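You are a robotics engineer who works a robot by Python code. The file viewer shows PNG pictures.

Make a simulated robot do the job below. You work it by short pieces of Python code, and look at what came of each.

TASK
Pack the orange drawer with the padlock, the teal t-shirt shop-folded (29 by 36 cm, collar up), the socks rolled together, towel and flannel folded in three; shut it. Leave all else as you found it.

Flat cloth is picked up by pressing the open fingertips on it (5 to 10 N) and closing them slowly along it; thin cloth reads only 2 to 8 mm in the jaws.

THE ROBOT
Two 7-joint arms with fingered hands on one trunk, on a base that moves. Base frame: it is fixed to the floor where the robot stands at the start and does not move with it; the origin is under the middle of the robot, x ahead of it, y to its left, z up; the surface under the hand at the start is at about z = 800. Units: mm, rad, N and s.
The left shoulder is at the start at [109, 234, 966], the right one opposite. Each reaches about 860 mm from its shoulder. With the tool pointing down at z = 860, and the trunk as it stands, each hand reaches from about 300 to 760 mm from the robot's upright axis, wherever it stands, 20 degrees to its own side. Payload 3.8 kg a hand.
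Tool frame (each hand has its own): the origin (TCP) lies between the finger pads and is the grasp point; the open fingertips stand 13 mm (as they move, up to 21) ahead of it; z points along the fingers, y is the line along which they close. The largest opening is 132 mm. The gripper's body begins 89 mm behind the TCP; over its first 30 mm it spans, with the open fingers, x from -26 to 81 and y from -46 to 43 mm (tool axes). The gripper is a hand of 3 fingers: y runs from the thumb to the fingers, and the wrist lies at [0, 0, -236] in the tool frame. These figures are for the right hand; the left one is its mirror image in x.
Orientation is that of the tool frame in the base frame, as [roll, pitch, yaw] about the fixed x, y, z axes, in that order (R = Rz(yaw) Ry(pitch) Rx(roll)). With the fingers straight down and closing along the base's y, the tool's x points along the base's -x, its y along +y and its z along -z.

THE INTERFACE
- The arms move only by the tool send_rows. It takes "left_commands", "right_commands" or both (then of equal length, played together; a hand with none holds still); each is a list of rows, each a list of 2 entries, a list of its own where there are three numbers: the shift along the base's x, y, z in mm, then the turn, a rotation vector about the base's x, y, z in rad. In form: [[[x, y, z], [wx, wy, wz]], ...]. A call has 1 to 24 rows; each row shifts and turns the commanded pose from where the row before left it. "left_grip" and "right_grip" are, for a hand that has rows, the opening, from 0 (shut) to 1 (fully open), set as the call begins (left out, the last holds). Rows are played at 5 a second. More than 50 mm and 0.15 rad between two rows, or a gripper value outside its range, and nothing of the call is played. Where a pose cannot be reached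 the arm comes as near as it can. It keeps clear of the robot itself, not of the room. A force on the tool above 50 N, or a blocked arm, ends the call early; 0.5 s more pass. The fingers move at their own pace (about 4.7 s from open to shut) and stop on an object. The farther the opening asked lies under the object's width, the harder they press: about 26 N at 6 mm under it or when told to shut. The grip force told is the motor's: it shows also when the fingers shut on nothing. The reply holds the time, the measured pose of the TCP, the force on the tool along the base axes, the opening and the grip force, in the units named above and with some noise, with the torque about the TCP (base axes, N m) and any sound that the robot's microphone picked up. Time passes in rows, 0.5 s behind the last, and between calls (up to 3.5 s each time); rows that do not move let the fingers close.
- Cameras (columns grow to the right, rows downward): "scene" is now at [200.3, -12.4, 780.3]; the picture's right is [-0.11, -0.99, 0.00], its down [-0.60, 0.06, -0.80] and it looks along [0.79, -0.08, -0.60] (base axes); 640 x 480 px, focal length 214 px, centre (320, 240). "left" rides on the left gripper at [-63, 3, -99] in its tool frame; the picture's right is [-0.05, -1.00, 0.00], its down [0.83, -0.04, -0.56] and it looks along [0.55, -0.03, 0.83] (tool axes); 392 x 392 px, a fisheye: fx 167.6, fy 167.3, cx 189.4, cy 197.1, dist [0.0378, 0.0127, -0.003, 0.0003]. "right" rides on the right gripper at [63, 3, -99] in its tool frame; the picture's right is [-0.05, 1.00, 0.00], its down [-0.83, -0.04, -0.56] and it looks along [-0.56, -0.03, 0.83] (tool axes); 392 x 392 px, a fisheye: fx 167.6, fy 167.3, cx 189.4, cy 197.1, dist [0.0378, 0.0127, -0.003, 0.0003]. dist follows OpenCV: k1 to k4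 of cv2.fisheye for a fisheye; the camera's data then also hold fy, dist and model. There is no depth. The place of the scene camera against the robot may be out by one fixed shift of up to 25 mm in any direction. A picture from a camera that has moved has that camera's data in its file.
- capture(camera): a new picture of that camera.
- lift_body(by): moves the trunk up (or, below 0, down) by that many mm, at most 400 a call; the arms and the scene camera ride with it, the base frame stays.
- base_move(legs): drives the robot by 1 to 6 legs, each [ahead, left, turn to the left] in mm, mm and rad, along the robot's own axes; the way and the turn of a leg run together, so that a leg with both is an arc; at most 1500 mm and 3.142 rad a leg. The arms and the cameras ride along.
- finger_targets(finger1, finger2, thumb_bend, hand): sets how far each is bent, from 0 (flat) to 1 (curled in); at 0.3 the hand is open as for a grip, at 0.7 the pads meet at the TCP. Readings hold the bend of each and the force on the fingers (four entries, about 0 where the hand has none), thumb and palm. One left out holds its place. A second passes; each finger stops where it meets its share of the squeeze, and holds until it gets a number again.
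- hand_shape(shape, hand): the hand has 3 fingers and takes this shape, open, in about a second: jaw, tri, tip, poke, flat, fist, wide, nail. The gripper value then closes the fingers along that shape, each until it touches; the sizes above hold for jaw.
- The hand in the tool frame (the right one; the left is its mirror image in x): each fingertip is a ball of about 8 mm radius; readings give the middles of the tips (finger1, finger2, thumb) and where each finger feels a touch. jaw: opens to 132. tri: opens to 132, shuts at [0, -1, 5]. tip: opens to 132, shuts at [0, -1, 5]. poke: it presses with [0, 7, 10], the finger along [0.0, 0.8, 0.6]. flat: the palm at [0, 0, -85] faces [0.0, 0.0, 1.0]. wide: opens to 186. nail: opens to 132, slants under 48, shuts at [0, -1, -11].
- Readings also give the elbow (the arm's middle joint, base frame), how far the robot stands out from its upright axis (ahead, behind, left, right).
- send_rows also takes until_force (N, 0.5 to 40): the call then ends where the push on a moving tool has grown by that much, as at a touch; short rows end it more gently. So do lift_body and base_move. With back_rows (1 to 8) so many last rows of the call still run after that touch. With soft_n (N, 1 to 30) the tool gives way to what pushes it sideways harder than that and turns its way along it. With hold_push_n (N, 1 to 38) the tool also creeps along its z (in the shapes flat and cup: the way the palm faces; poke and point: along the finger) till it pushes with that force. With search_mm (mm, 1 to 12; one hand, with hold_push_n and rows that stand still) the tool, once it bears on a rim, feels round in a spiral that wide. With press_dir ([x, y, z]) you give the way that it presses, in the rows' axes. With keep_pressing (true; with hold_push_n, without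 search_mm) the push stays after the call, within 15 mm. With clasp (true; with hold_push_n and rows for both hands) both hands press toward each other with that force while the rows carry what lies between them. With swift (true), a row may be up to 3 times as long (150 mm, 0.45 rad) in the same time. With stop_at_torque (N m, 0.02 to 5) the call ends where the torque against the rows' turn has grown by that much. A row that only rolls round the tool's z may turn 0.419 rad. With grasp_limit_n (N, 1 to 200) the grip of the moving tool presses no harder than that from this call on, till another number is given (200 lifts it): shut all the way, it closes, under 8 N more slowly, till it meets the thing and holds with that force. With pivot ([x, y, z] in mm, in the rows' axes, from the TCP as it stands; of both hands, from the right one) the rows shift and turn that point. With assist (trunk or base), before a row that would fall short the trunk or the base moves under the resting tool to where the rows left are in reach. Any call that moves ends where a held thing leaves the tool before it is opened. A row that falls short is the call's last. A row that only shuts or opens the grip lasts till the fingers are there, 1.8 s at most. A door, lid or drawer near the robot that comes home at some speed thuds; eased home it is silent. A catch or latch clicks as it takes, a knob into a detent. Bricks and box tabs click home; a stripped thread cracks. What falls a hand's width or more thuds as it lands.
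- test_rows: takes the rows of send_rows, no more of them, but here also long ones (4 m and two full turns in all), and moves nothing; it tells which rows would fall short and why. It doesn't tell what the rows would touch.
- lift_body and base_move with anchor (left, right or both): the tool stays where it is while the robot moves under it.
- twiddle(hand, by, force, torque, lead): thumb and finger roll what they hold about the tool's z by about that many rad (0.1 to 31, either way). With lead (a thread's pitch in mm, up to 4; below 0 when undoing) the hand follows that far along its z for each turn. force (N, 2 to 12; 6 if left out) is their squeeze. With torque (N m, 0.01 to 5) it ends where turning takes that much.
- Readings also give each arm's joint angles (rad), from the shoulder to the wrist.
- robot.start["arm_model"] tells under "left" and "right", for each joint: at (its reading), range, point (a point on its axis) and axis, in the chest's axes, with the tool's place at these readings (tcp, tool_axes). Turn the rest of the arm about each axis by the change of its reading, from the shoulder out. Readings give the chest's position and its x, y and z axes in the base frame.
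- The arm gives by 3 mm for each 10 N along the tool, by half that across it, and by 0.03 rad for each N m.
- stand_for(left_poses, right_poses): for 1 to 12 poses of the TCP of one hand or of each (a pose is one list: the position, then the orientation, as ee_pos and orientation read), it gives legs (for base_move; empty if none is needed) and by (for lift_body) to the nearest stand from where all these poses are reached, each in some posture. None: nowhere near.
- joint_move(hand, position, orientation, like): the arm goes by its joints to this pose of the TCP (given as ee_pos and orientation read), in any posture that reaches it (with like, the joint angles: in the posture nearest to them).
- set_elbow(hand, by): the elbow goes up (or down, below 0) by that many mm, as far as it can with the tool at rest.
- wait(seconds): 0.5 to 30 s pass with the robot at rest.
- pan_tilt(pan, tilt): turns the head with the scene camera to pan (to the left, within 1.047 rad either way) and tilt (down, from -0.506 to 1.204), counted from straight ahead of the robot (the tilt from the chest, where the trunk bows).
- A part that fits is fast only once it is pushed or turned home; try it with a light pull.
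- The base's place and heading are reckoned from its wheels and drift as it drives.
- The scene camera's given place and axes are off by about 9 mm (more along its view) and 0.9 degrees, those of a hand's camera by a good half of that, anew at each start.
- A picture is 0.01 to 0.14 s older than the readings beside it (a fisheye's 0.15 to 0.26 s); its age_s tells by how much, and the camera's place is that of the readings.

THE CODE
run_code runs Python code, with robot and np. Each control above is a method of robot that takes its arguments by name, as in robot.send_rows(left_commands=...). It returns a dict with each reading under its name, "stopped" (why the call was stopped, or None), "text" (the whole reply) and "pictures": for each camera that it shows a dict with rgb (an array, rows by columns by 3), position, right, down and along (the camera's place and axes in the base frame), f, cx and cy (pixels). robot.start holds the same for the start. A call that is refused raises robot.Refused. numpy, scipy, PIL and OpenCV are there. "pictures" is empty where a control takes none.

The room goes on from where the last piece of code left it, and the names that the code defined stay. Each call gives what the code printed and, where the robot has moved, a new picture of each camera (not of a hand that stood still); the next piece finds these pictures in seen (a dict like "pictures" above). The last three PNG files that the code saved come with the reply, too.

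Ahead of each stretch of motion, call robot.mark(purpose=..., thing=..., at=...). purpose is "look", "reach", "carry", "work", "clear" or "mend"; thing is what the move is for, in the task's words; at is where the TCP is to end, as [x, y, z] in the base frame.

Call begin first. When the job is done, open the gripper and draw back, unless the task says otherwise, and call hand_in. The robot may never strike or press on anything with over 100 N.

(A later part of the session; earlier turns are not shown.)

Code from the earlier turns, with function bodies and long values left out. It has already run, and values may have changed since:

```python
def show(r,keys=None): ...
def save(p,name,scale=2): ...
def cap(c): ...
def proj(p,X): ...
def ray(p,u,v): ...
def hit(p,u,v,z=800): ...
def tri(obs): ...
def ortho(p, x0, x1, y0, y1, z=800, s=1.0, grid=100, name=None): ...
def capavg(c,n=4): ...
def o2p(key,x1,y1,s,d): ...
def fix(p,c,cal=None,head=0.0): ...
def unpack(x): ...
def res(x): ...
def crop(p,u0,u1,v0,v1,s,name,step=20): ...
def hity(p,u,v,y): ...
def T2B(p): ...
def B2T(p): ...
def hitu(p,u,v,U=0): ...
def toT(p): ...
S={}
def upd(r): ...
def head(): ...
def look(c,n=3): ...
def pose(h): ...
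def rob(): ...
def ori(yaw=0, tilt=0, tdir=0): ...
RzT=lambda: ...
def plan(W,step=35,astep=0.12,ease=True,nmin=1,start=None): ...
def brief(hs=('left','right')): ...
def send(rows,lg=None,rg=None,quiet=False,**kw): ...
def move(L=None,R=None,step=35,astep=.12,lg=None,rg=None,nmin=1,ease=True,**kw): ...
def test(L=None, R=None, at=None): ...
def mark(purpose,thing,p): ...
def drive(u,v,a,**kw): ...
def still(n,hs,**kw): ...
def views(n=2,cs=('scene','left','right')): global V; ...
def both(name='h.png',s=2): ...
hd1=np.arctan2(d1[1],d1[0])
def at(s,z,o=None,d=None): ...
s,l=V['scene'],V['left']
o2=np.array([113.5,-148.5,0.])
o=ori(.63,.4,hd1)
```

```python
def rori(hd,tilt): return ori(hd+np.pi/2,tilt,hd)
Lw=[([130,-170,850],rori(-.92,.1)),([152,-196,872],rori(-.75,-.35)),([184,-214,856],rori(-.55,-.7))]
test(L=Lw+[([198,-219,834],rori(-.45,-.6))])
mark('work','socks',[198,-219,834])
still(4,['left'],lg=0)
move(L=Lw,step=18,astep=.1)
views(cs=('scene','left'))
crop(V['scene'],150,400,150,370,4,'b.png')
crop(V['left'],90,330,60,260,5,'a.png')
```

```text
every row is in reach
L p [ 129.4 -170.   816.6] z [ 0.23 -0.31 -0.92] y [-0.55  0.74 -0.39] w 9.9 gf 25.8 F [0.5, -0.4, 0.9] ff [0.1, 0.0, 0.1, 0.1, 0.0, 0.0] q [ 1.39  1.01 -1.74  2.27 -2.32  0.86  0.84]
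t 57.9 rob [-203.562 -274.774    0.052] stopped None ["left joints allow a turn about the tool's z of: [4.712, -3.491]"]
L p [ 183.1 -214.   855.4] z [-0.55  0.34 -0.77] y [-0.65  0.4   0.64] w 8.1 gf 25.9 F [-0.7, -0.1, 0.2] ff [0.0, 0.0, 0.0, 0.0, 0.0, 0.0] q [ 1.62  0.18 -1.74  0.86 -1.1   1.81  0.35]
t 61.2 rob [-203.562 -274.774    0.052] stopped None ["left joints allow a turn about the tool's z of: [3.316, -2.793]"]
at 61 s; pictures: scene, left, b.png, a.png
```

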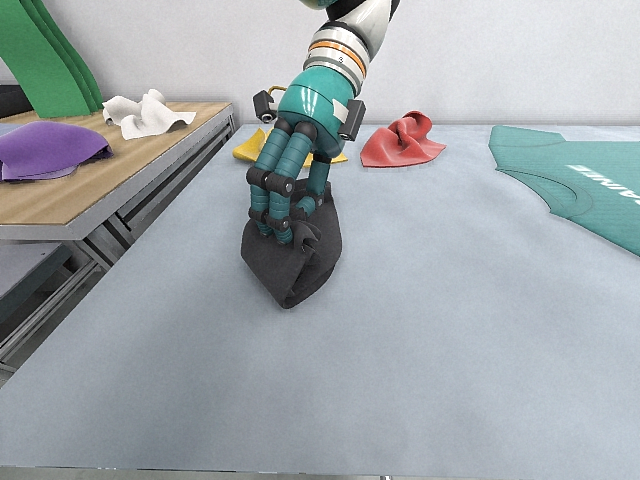

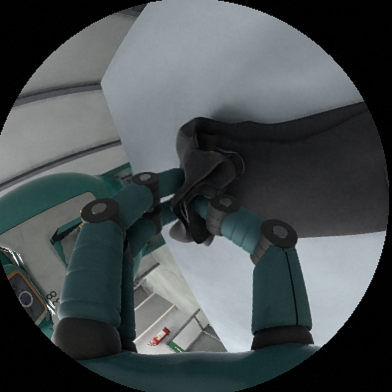

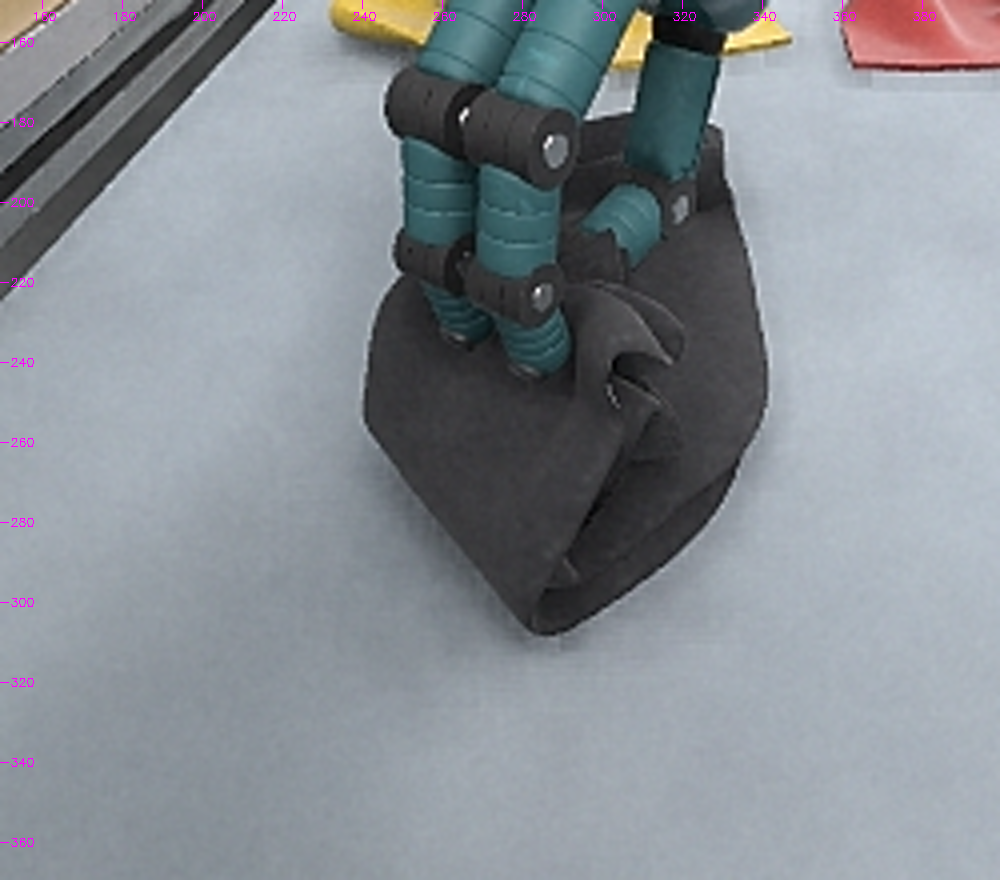

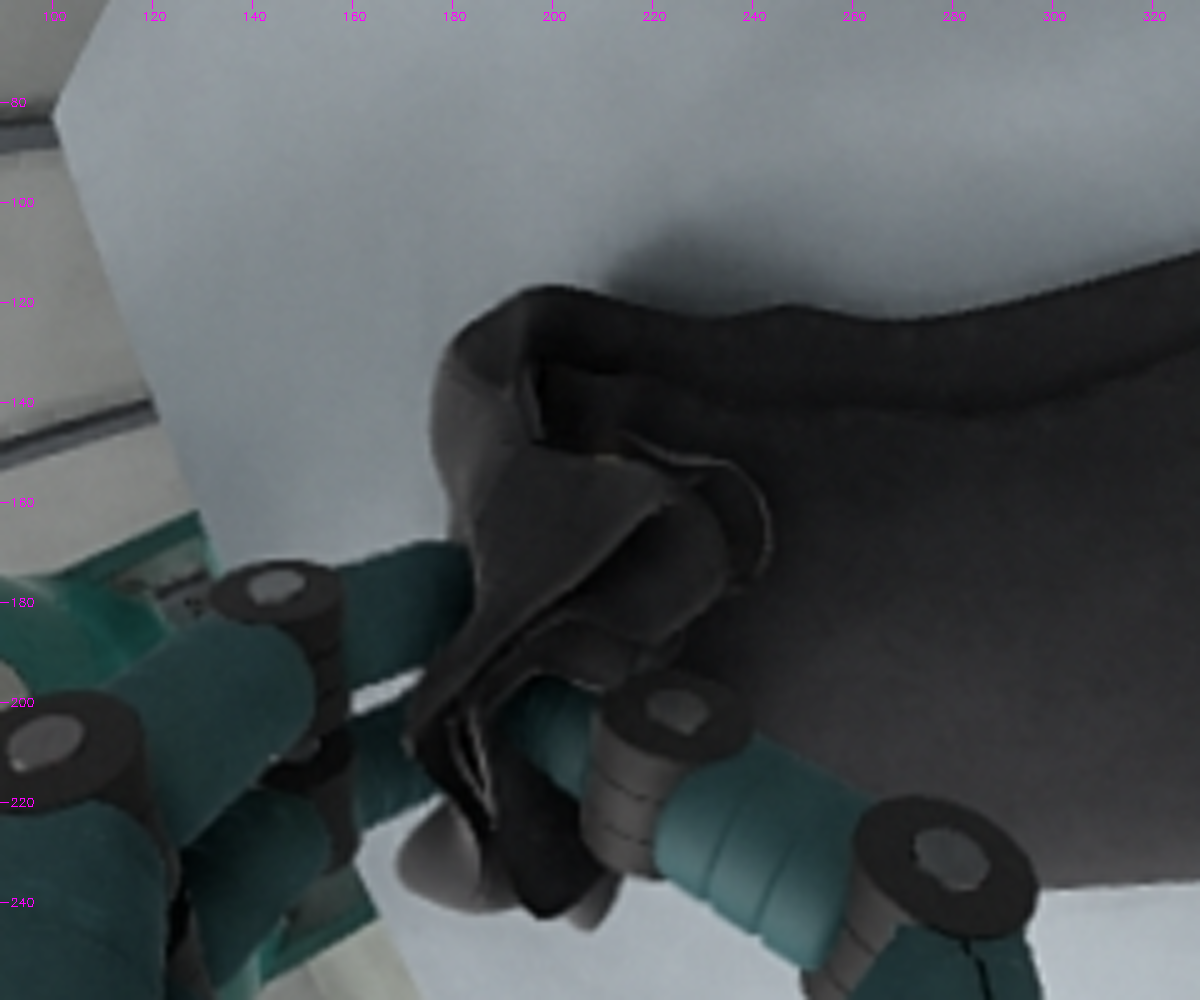

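```python
mark('work','socks',[202,-222,833])
move(L=[([202,-222,833],rori(-.42,-.6))],step=10,astep=.08)
mark('clear','socks',[160,-205,905])
move(L=[[207,-224,838]],lg=.24,nmin=5,ease=False)
move(L=[([222,-230,868],rori(-.42,-.45)),([165,-208,910],rori(-.5,.1))],lg=.5,step=25,astep=.1)
def rollviews():
    views(cs=('scene','left'))
    crop(V['scene'],180,400,150,350,5,'b.png')
    crop(V['left'],110,330,60,250,5,'a.png')
    ortho(V['left'],50,450,-400,-50,z=808,s=2.5,grid=25,name='c.png')
rollviews()
```

```text
L p [ 202.6 -221.6  833.7] z [-0.52  0.23 -0.82] y [-0.75  0.33  0.57] w 8.1 gf 26.3 F [-0.9, -0.1, 0.6] ff [0.0, 0.0, 0.0, 0.1, 0.1, 0.0] q [ 1.6   0.18 -1.73  0.8  -1.11  1.71  0.41]
t 62.5 rob [-203.562 -274.774    0.052] stopped None ["left joints allow a turn about the tool's z of: [3.316, -2.793]"]
L p [ 206.8 -224.   837.7] z [-0.52  0.23 -0.82] y [-0.75  0.33  0.57] w 25.5 gf 5.0 F [-0.6, 0.1, 0.2] ff [0.0, 0.0, 0.1, 0.1, 0.0, 0.0] q [ 1.6   0.17 -1.72  0.77 -1.11  1.73  0.39]
t 64.3 rob [-203.562 -274.774    0.052] stopped None ["left joints allow a turn about the tool's z of: [3.316, -2.793]"]
L p [ 165.6 -208.6  909.5] z [ 0.09 -0.05 -0.99] y [-0.87  0.48 -0.1 ] w 65.5 gf 0.1 F [0.2, -0.1, 0.1] ff [0.1, 0.0, 0.0, 0.0, 0.0, 0.0] q [ 1.82  0.78 -1.73  2.04 -1.61  1.09  1.07]
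t 66.9 rob [-203.562 -274.774    0.052] stopped None ["left joints allow a turn about the tool's z of: [4.014, -1.92]"]
at 67 s; pictures: scene, left, b.png, a.png, c.png
```

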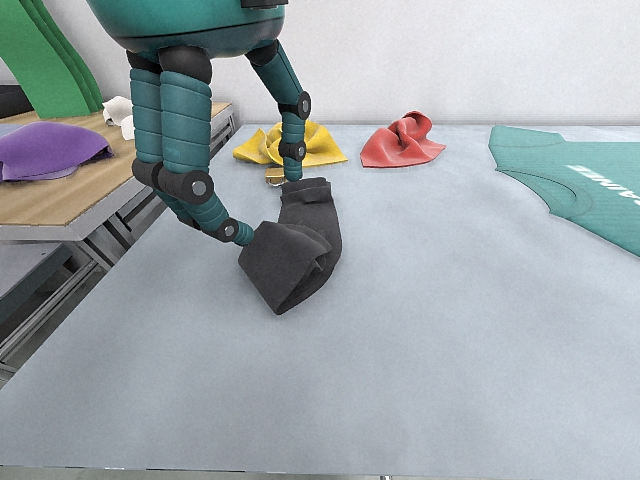

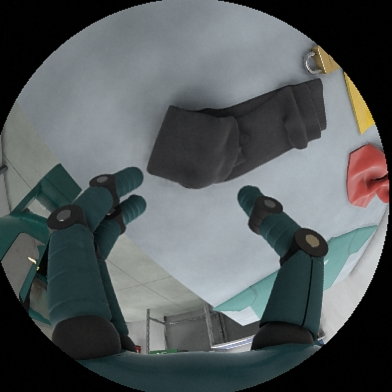

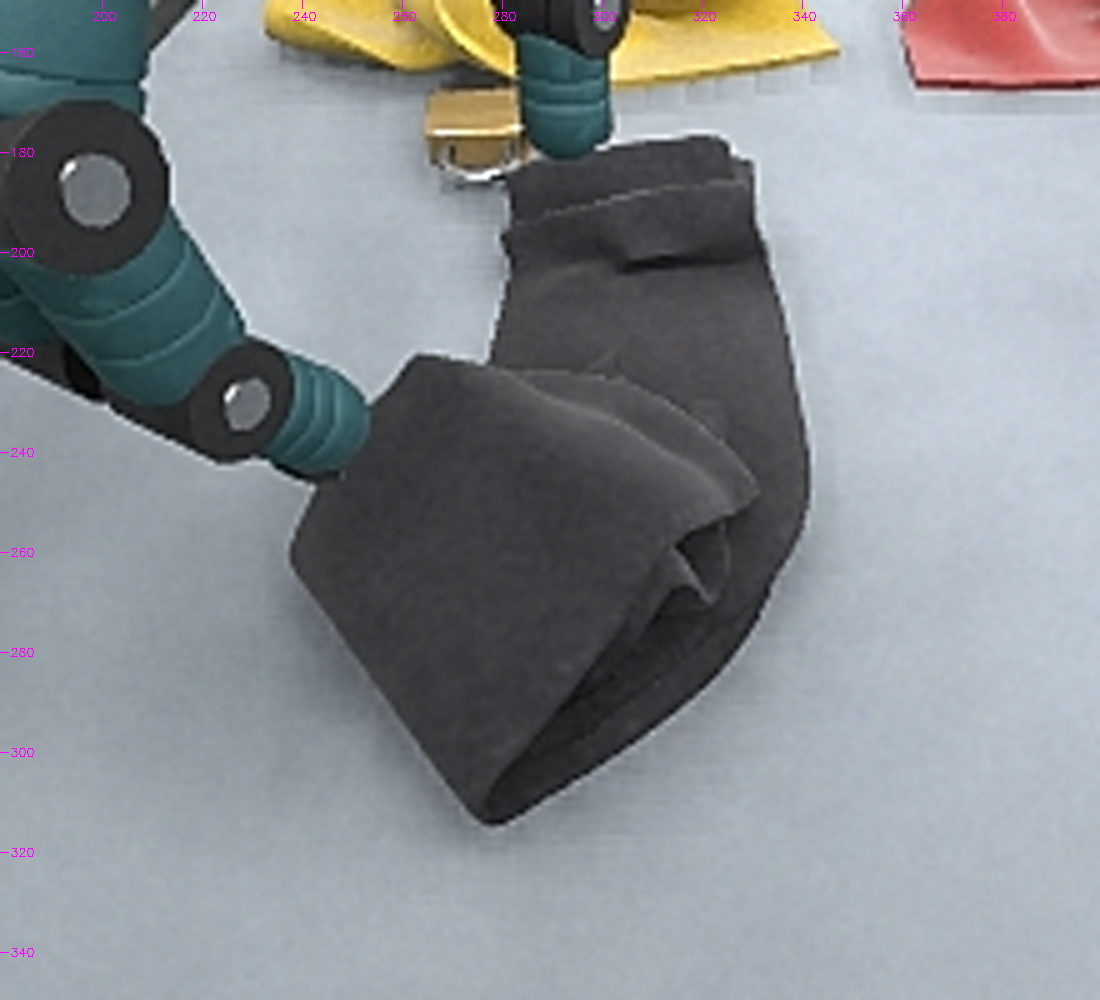

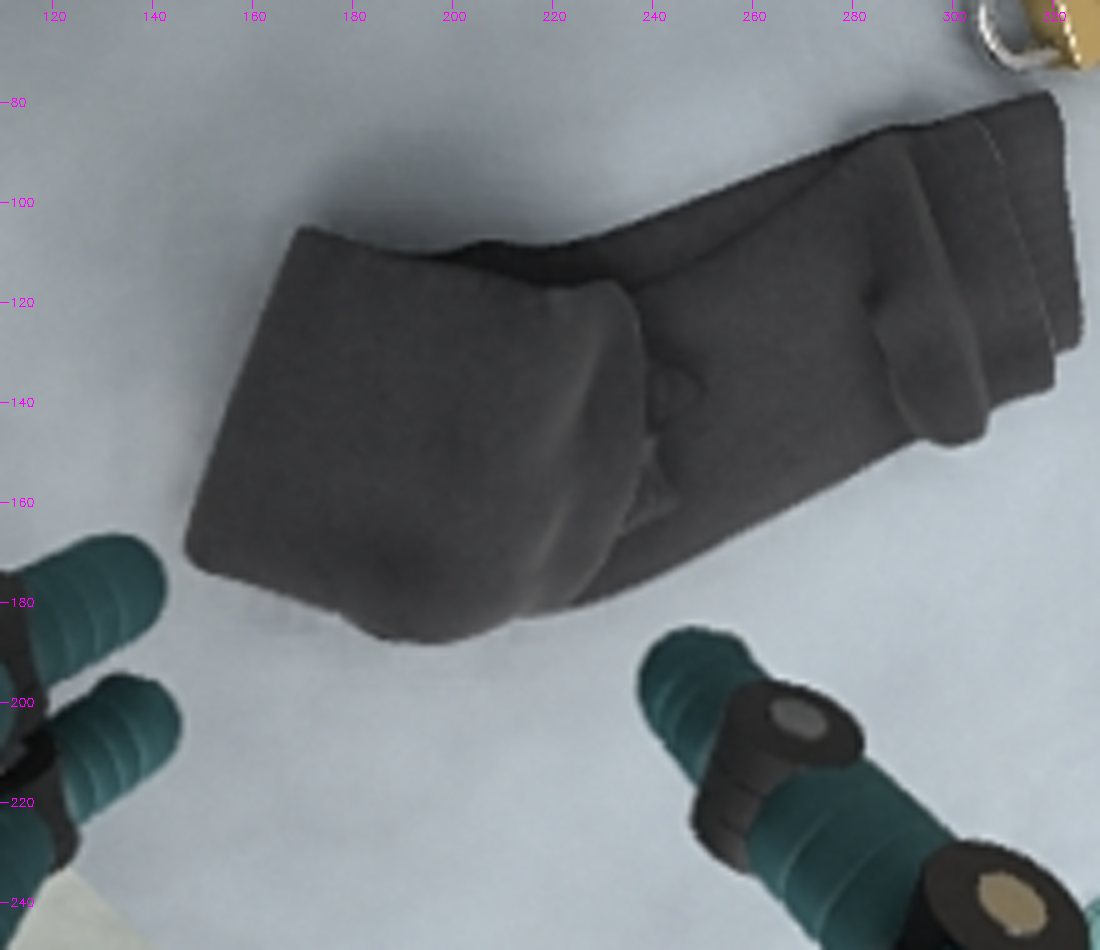

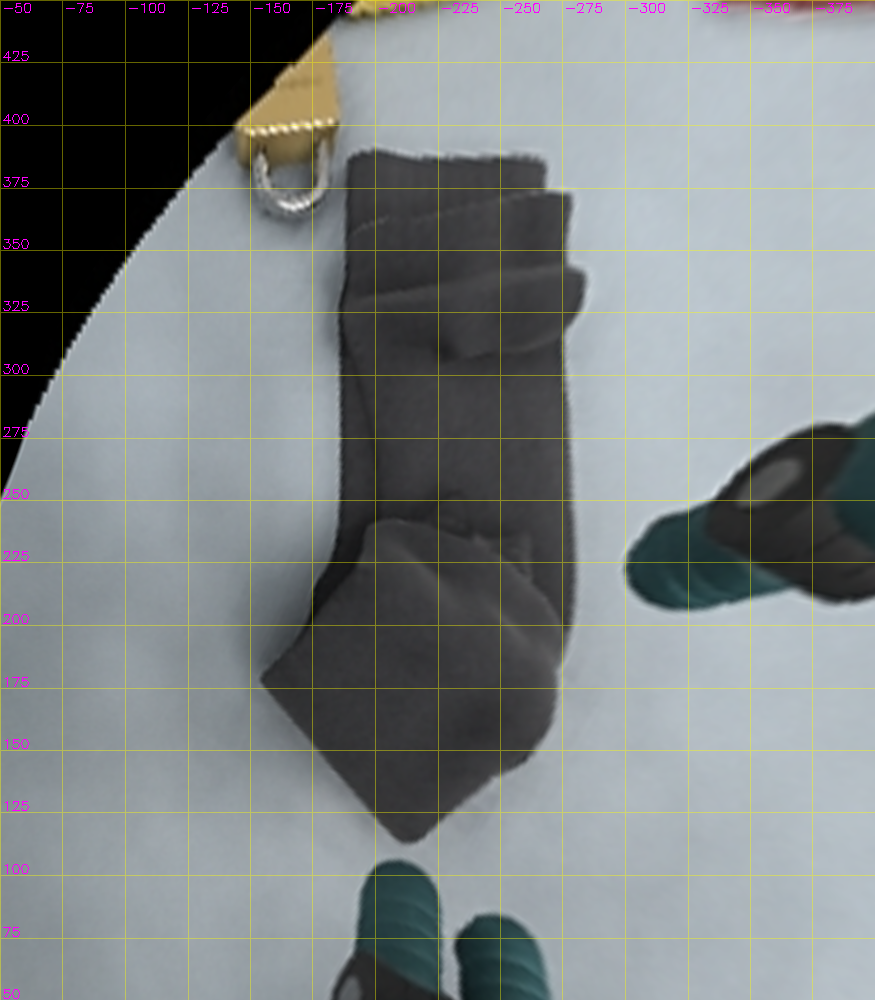

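```python
def scoop(nose,hd,tilt=.45,w0=48,adv=12,back=11):
    d=np.array([np.cos(hd),np.sin(hd),0]);o=rori(hd,tilt);n=np.array([nose[0],nose[1],0.])
    h=w0/2+8;s0=-back+h*np.cos(tilt)-4.5*np.sin(tilt);z0=805.6+h*np.sin(tilt)+4.5*np.cos(tilt)
    move(L=[(at(s0-8,z0+32,n,d),o),at(s0-1,z0+7,n,d)],lg=w0/132,step=20,quiet=True)
    move(L=[at(s0,z0-4,n,d)],step=3.5,until_force=2.5,ease=False)
    p,_=pose('left');z1=805.6+13*np.sin(tilt)+4.5*np.cos(tilt)
    nr=int(round((w0-10)/5.6))+1
    move(L=[at(s0+adv,z1,n,d)],lg=0,nmin=nr,ease=False,quiet=True)
    still(2,['left'])
test(L=[([155,-195,825],rori(-.85,.45)),([168,-209,815],rori(-.85,.45)),([205,-225,880],rori(-.4,-.35)),([250,-236,845],rori(-.05,-.6))])
mark('reach','socks',[165,-206,816])
scoop([146,-184],-.85)
views(cs=('scene','left'))
crop(V['scene'],180,400,150,350,5,'b.png')
crop(V['left'],110,330,60,250,5,'a.png')
```

```text
left hand would fall short: row 4 (row 4: the arm is stretched; short by 5.0 mm and 0.035 rad; the last pose is in reach with the trunk moved by -100.0 mm; with assist the robot looks for a place from which the rows are in reach)
L p [ 156.8 -195.5  822.3] z [ 0.29 -0.33 -0.9 ] y [-0.6   0.67 -0.43] w 47.3 gf 0.0 F [0.7, 0.0, 2.9] ff [0.9, 2.1, 0.0, 0.1, 0.0, 0.0] q [ 1.51  0.92 -1.83  2.2  -2.39  0.8   1.06]
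t 70.1 rob [-203.562 -274.774    0.052] stopped stopped in row 4 (left hand): the force on the tool changed by as much as was asked; the commanded pose now lies on the row's line, as far along as the tool got ["left joints allow a turn about the tool's z of: [4.887, -3.316]", "stopped in row 4 (left hand): the force on the tool changed by as much as was asked; the commanded pose now lies on the row's line, as far along as the tool got"]
L p [ 163.7 -204.7  815.1] z [ 0.29 -0.33 -0.9 ] y [-0.6   0.67 -0.43] w 0.8 gf 26.2 F [0.2, 0.1, 1.4] ff [0.0, 0.0, 0.0, 0.0, 0.0, 0.0] q [ 1.5   0.88 -1.82  2.16 -2.38  0.8   1.06]
t 73.1 rob [-203.562 -274.774    0.052] stopped None ["left joints allow a turn about the tool's z of: [4.887, -3.316]"]
at 73 s; pictures: scene, left, b.png, a.png
```

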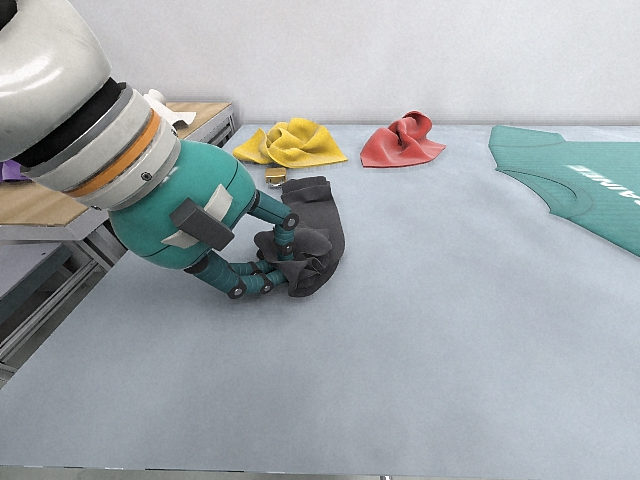

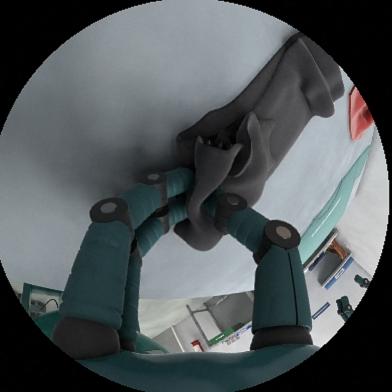

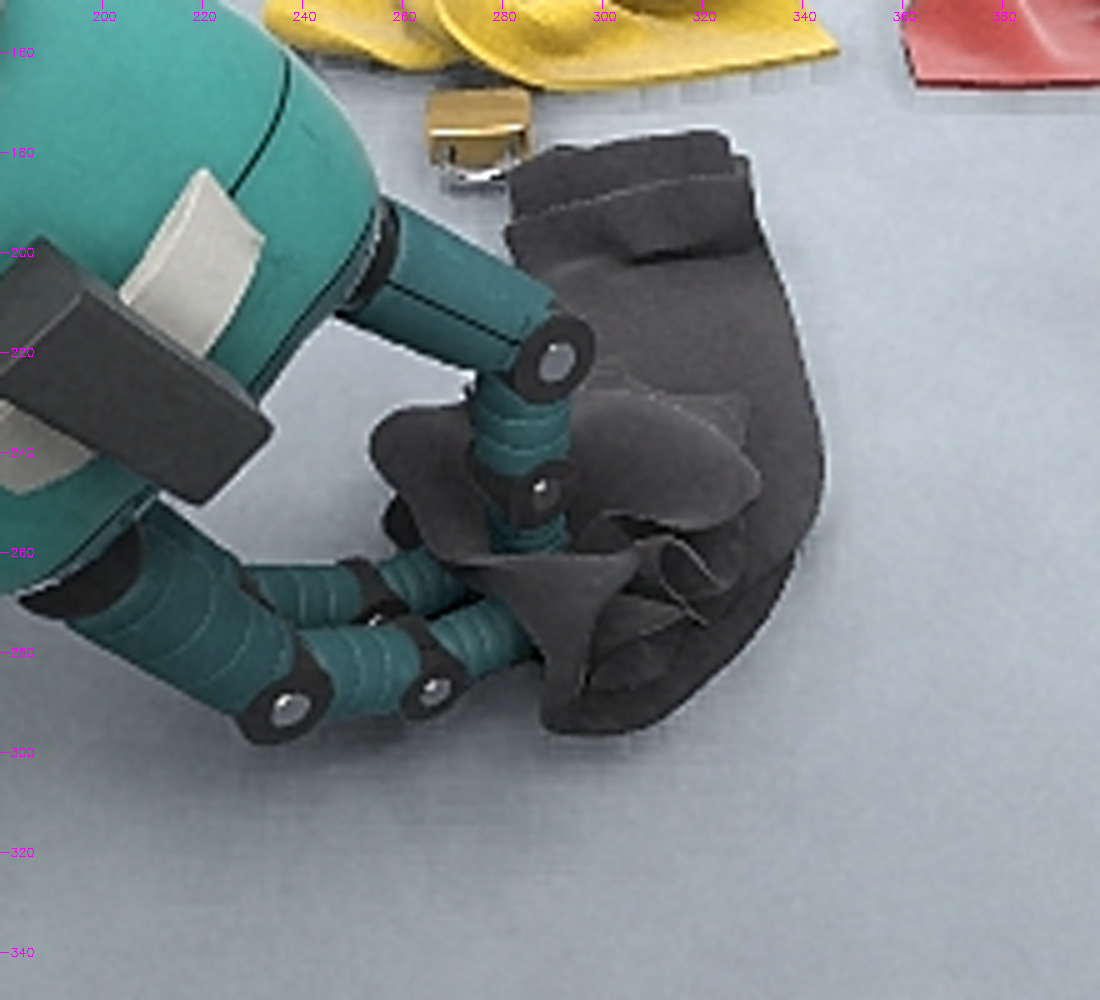

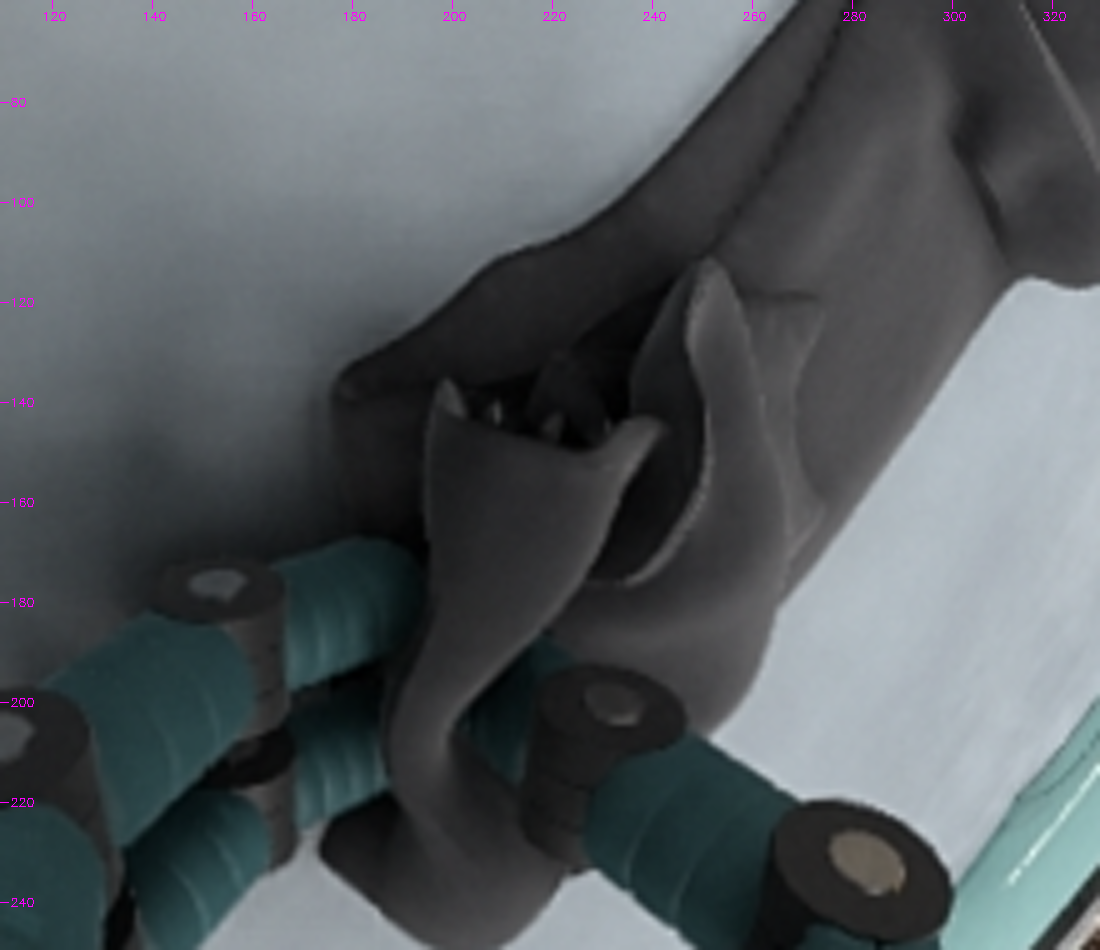

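```python
Lw=[([174,-211,842],rori(-.75,.15)),([203,-226,858],rori(-.45,-.25)),([236,-234,850],rori(-.15,-.52))]
test(L=Lw+[([252,-236,836],rori(-.05,-.48))])
mark('work','socks',[252,-236,836])
move(L=Lw,step=16,astep=.1)
views(cs=('scene','left'))
crop(V['scene'],200,400,140,320,5,'b.png')
crop(V['left'],110,330,60,250,5,'a.png')
```

```text
every row is in reach
L p [ 236.8 -234.7  849.6] z [-0.5   0.07 -0.87] y [-0.85  0.13  0.5 ] w 1.3 gf 26.0 F [-0.7, -0.2, 0.7] ff [0.0, 0.0, 0.0, 0.0, 0.0, 0.0] q [ 1.62  0.19 -1.72  0.68 -1.01  1.66  0.53]
t 76.3 rob [-203.576 -274.675    0.052] stopped None ["left joints allow a turn about the tool's z of: [3.491, -2.618]"]
at 77 s; pictures: scene, left, b.png, a.png
```

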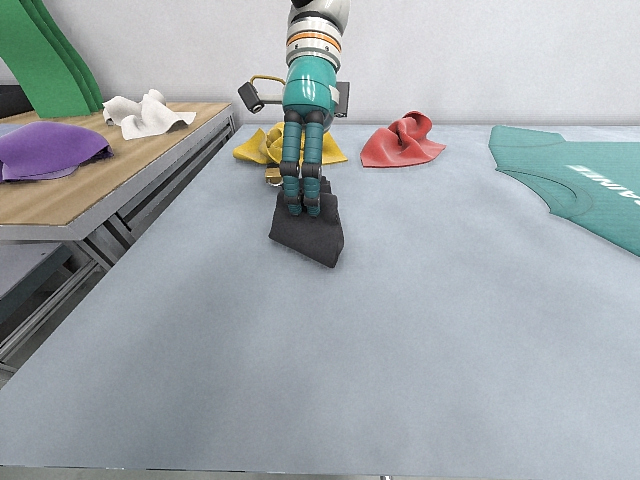

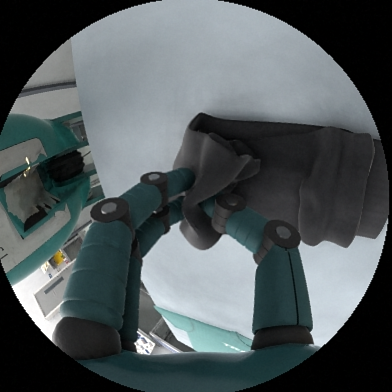

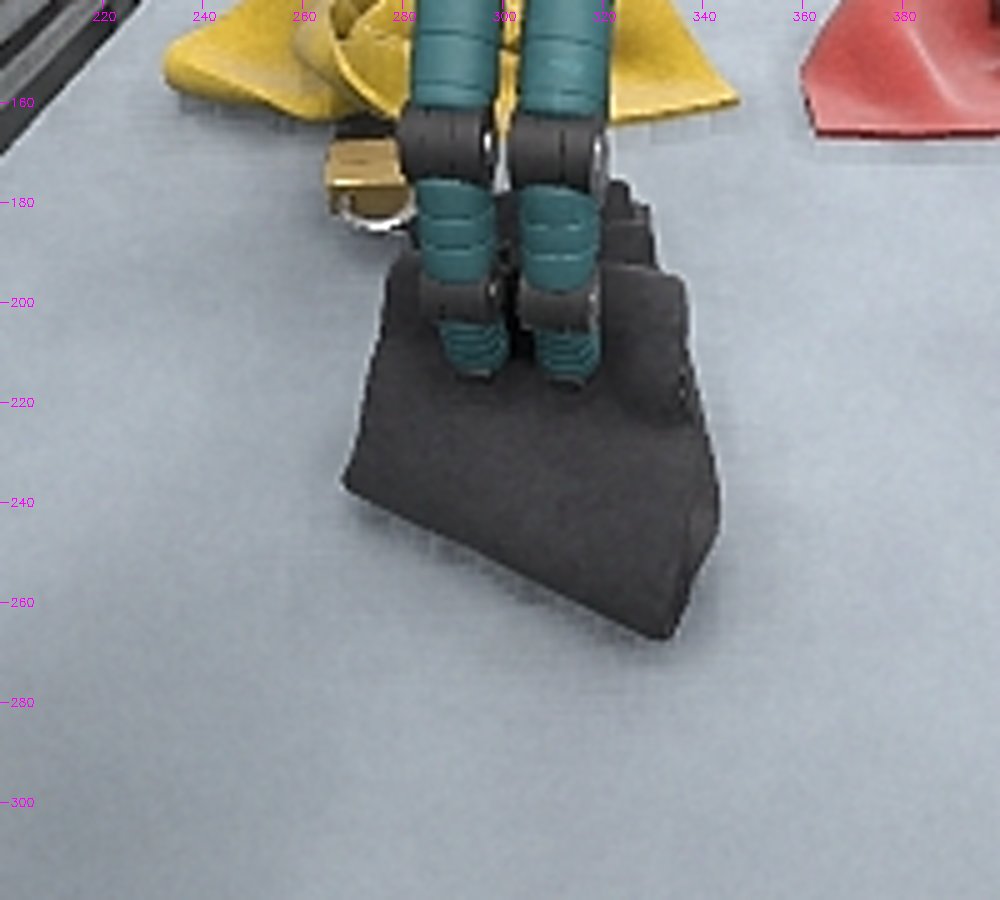

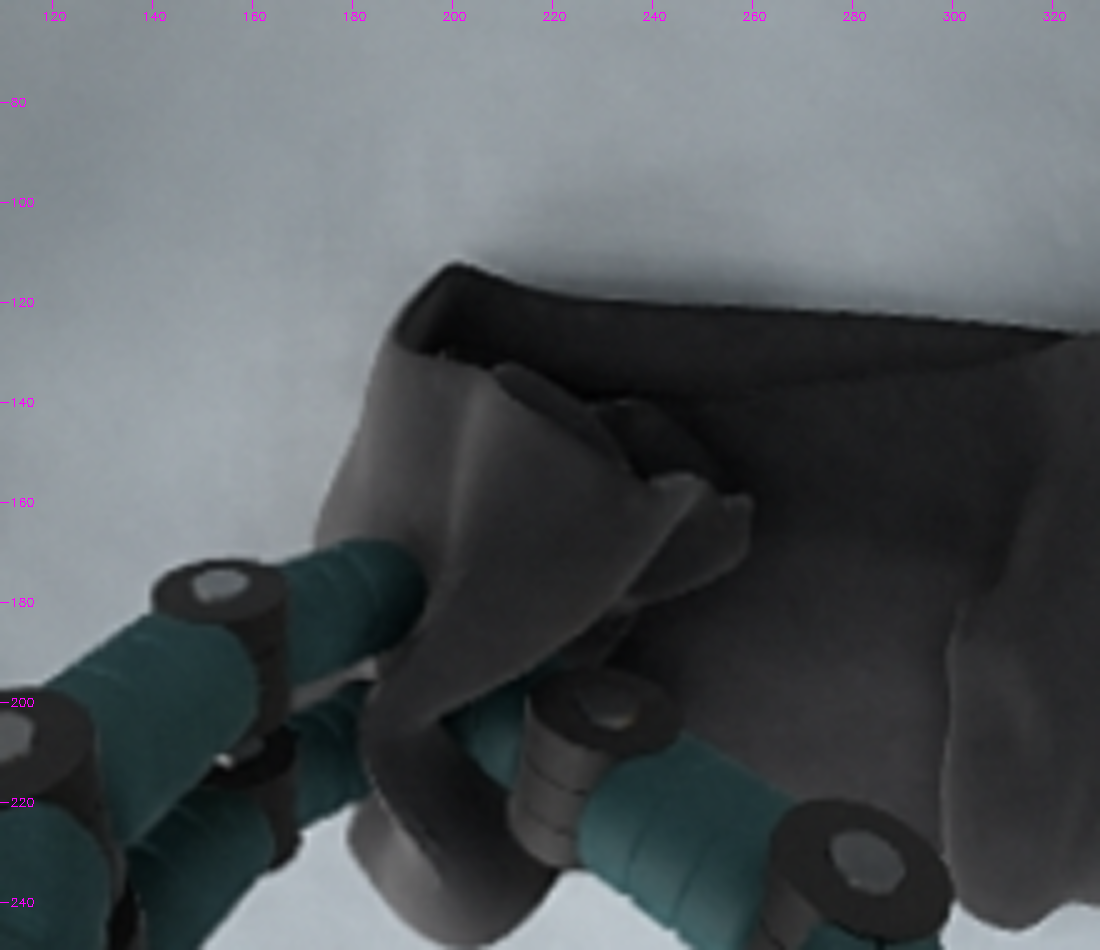

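```python
test(L=[([262,-234,832],rori(-.02,-.42)),([275,-234,866],rori(-.05,-.3))])
mark('work','socks',[262,-234,832])
move(L=[([262,-234,832],rori(-.02,-.42))],step=9,astep=.08)
mark('clear','socks',[215,-228,910])
move(L=[[266,-234,838]],lg=.26,nmin=6,ease=False,quiet=True)
move(L=[([274,-234,868],rori(-.05,-.28)),([215,-228,910],rori(-.2,.12))],lg=.55,step=25,astep=.1)
rollviews()
```

```text
every row is in reach
L p [ 261.8 -233.8  832.9] z [-0.41  0.01 -0.91] y [-0.91  0.02  0.41] w 1.3 gf 25.5 F [-1.1, -0.4, 2.6] ff [0.0, 0.0, 0.0, 0.0, 0.0, 0.1] q [ 1.6   0.22 -1.72  0.69 -1.03  1.54  0.63]
t 78.0 rob [-203.562 -274.774    0.052] stopped None ["left joints allow a turn about the tool's z of: [3.665, -2.443]"]
L p [ 215.  -228.   910.5] z [ 0.12 -0.02 -0.99] y [-0.97  0.2  -0.12] w 72.3 gf 0.1 F [0.3, 0.0, 0.2] ff [0.0, 0.0, 0.0, 0.0, 0.1, 0.1] q [ 1.93  0.66 -1.84  1.83 -1.49  1.    1.26]
t 82.0 rob [-203.562 -274.774    0.052] stopped None ["left joints allow a turn about the tool's z of: [4.189, -1.745]"]
at 82 s; pictures: scene, left, b.png, a.png, c.png
```

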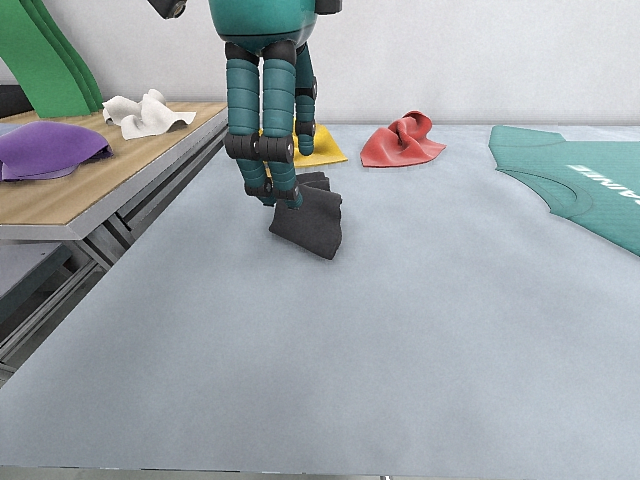

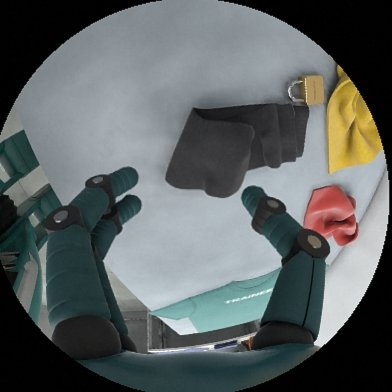

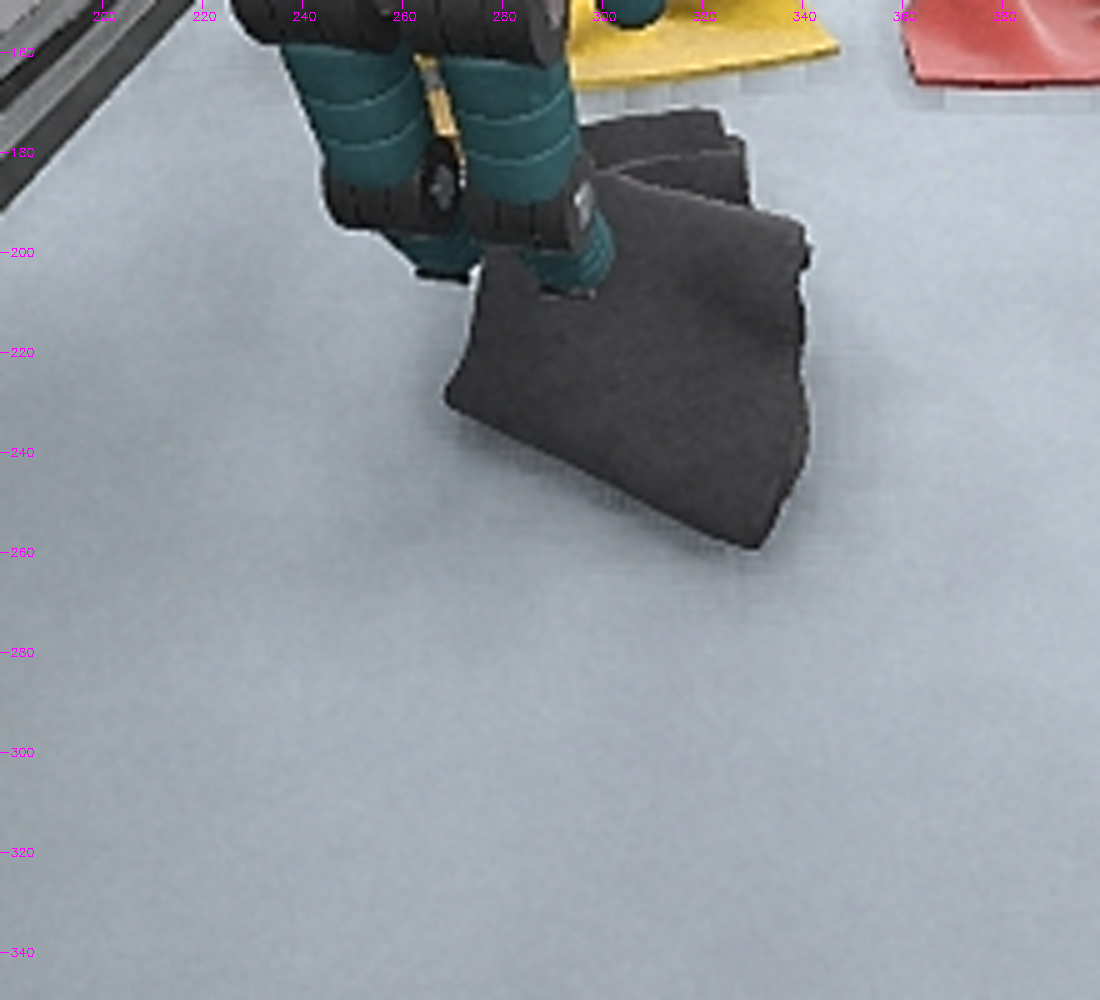

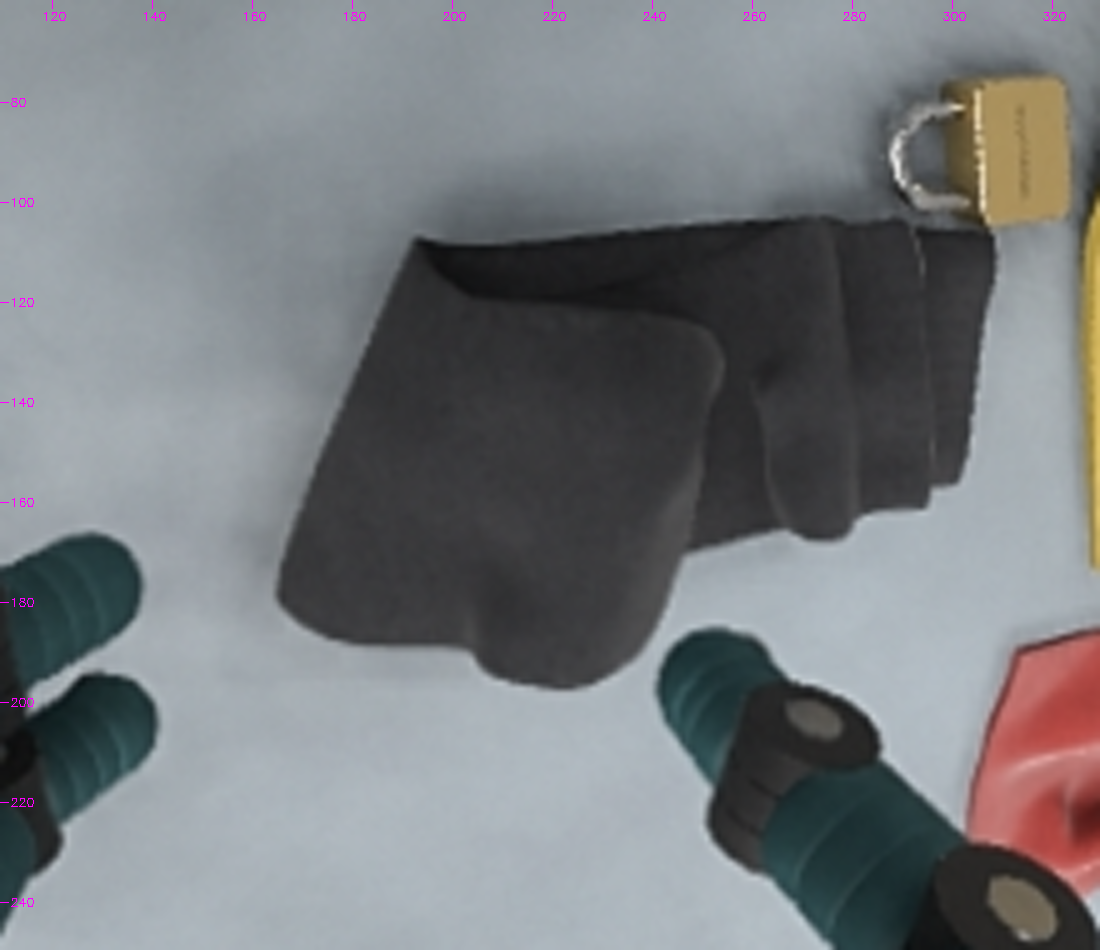

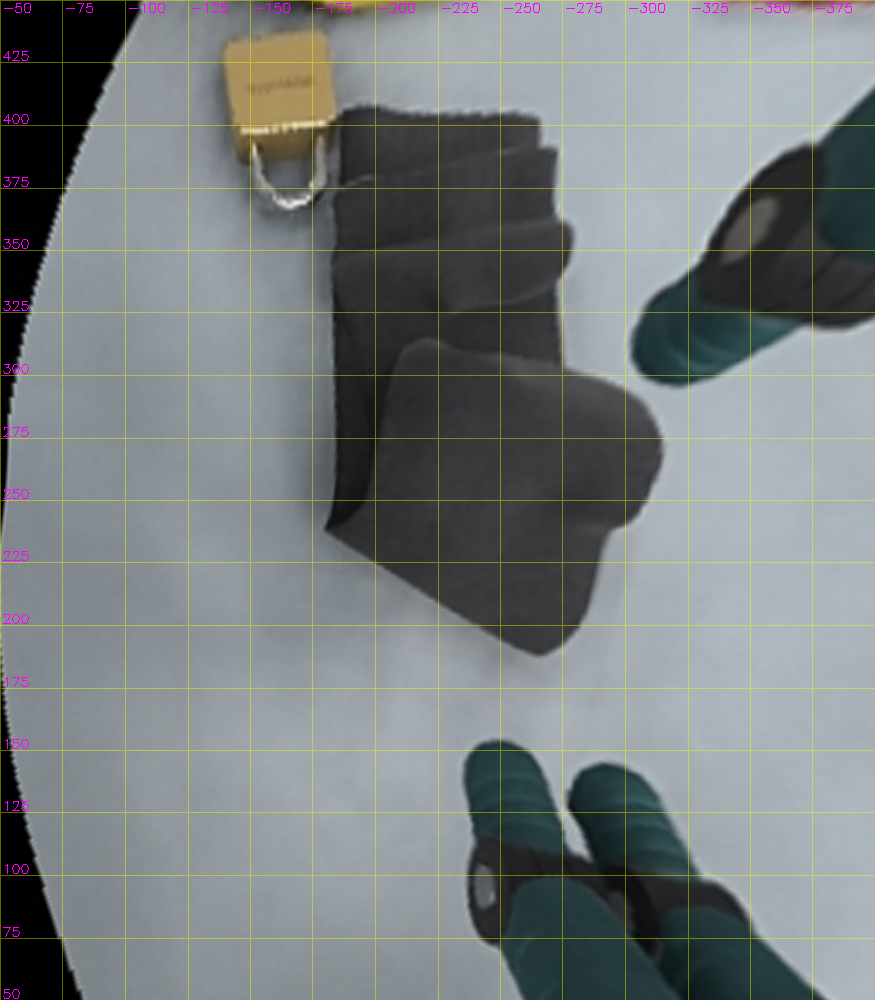

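```python
mark('reach','socks',[232,-238,815])
scoop([212,-228],-.42,tilt=.42,w0=46,adv=10)
views(cs=('scene','left'))
crop(V['scene'],200,400,140,320,5,'b.png')
crop(V['left'],110,330,60,250,5,'a.png')
```

```text
L p [ 225.3 -234.2  822.1] z [ 0.37 -0.17 -0.91] y [-0.83  0.37 -0.41] w 45.2 gf 0.0 F [0.2, 0.0, 1.6] ff [1.0, 0.0, 0.0, 0.1, 0.0, 0.0] q [ 1.75  0.62 -1.97  1.94 -2.24  0.83  1.58]
t 85.2 rob [-203.562 -274.774    0.052] stopped stopped in row 4 (left hand): the force on the tool changed by as much as was asked; the commanded pose now lies on the row's line, as far along as the tool got ["left joints allow a turn about the tool's z of: [5.585, -2.618]", "stopped in row 4 (left hand): the force on the tool changed by as much as was asked; the commanded pose now lies on the row's line, as far along as the tool got"]
L p [ 236.4 -238.9  816.6] z [ 0.38 -0.17 -0.91] y [-0.83  0.37 -0.41] w 7.5 gf 26.0 F [0.7, -0.8, 4.0] ff [0.0, 0.0, 0.0, 0.0, 0.0, 0.0] q [ 1.74  0.6  -1.97  1.89 -2.23  0.81  1.55]
t 88.0 rob [-203.562 -274.774    0.052] stopped None ["left joints allow a turn about the tool's z of: [5.585, -2.618]"]
at 88 s; pictures: scene, left, b.png, a.png
```

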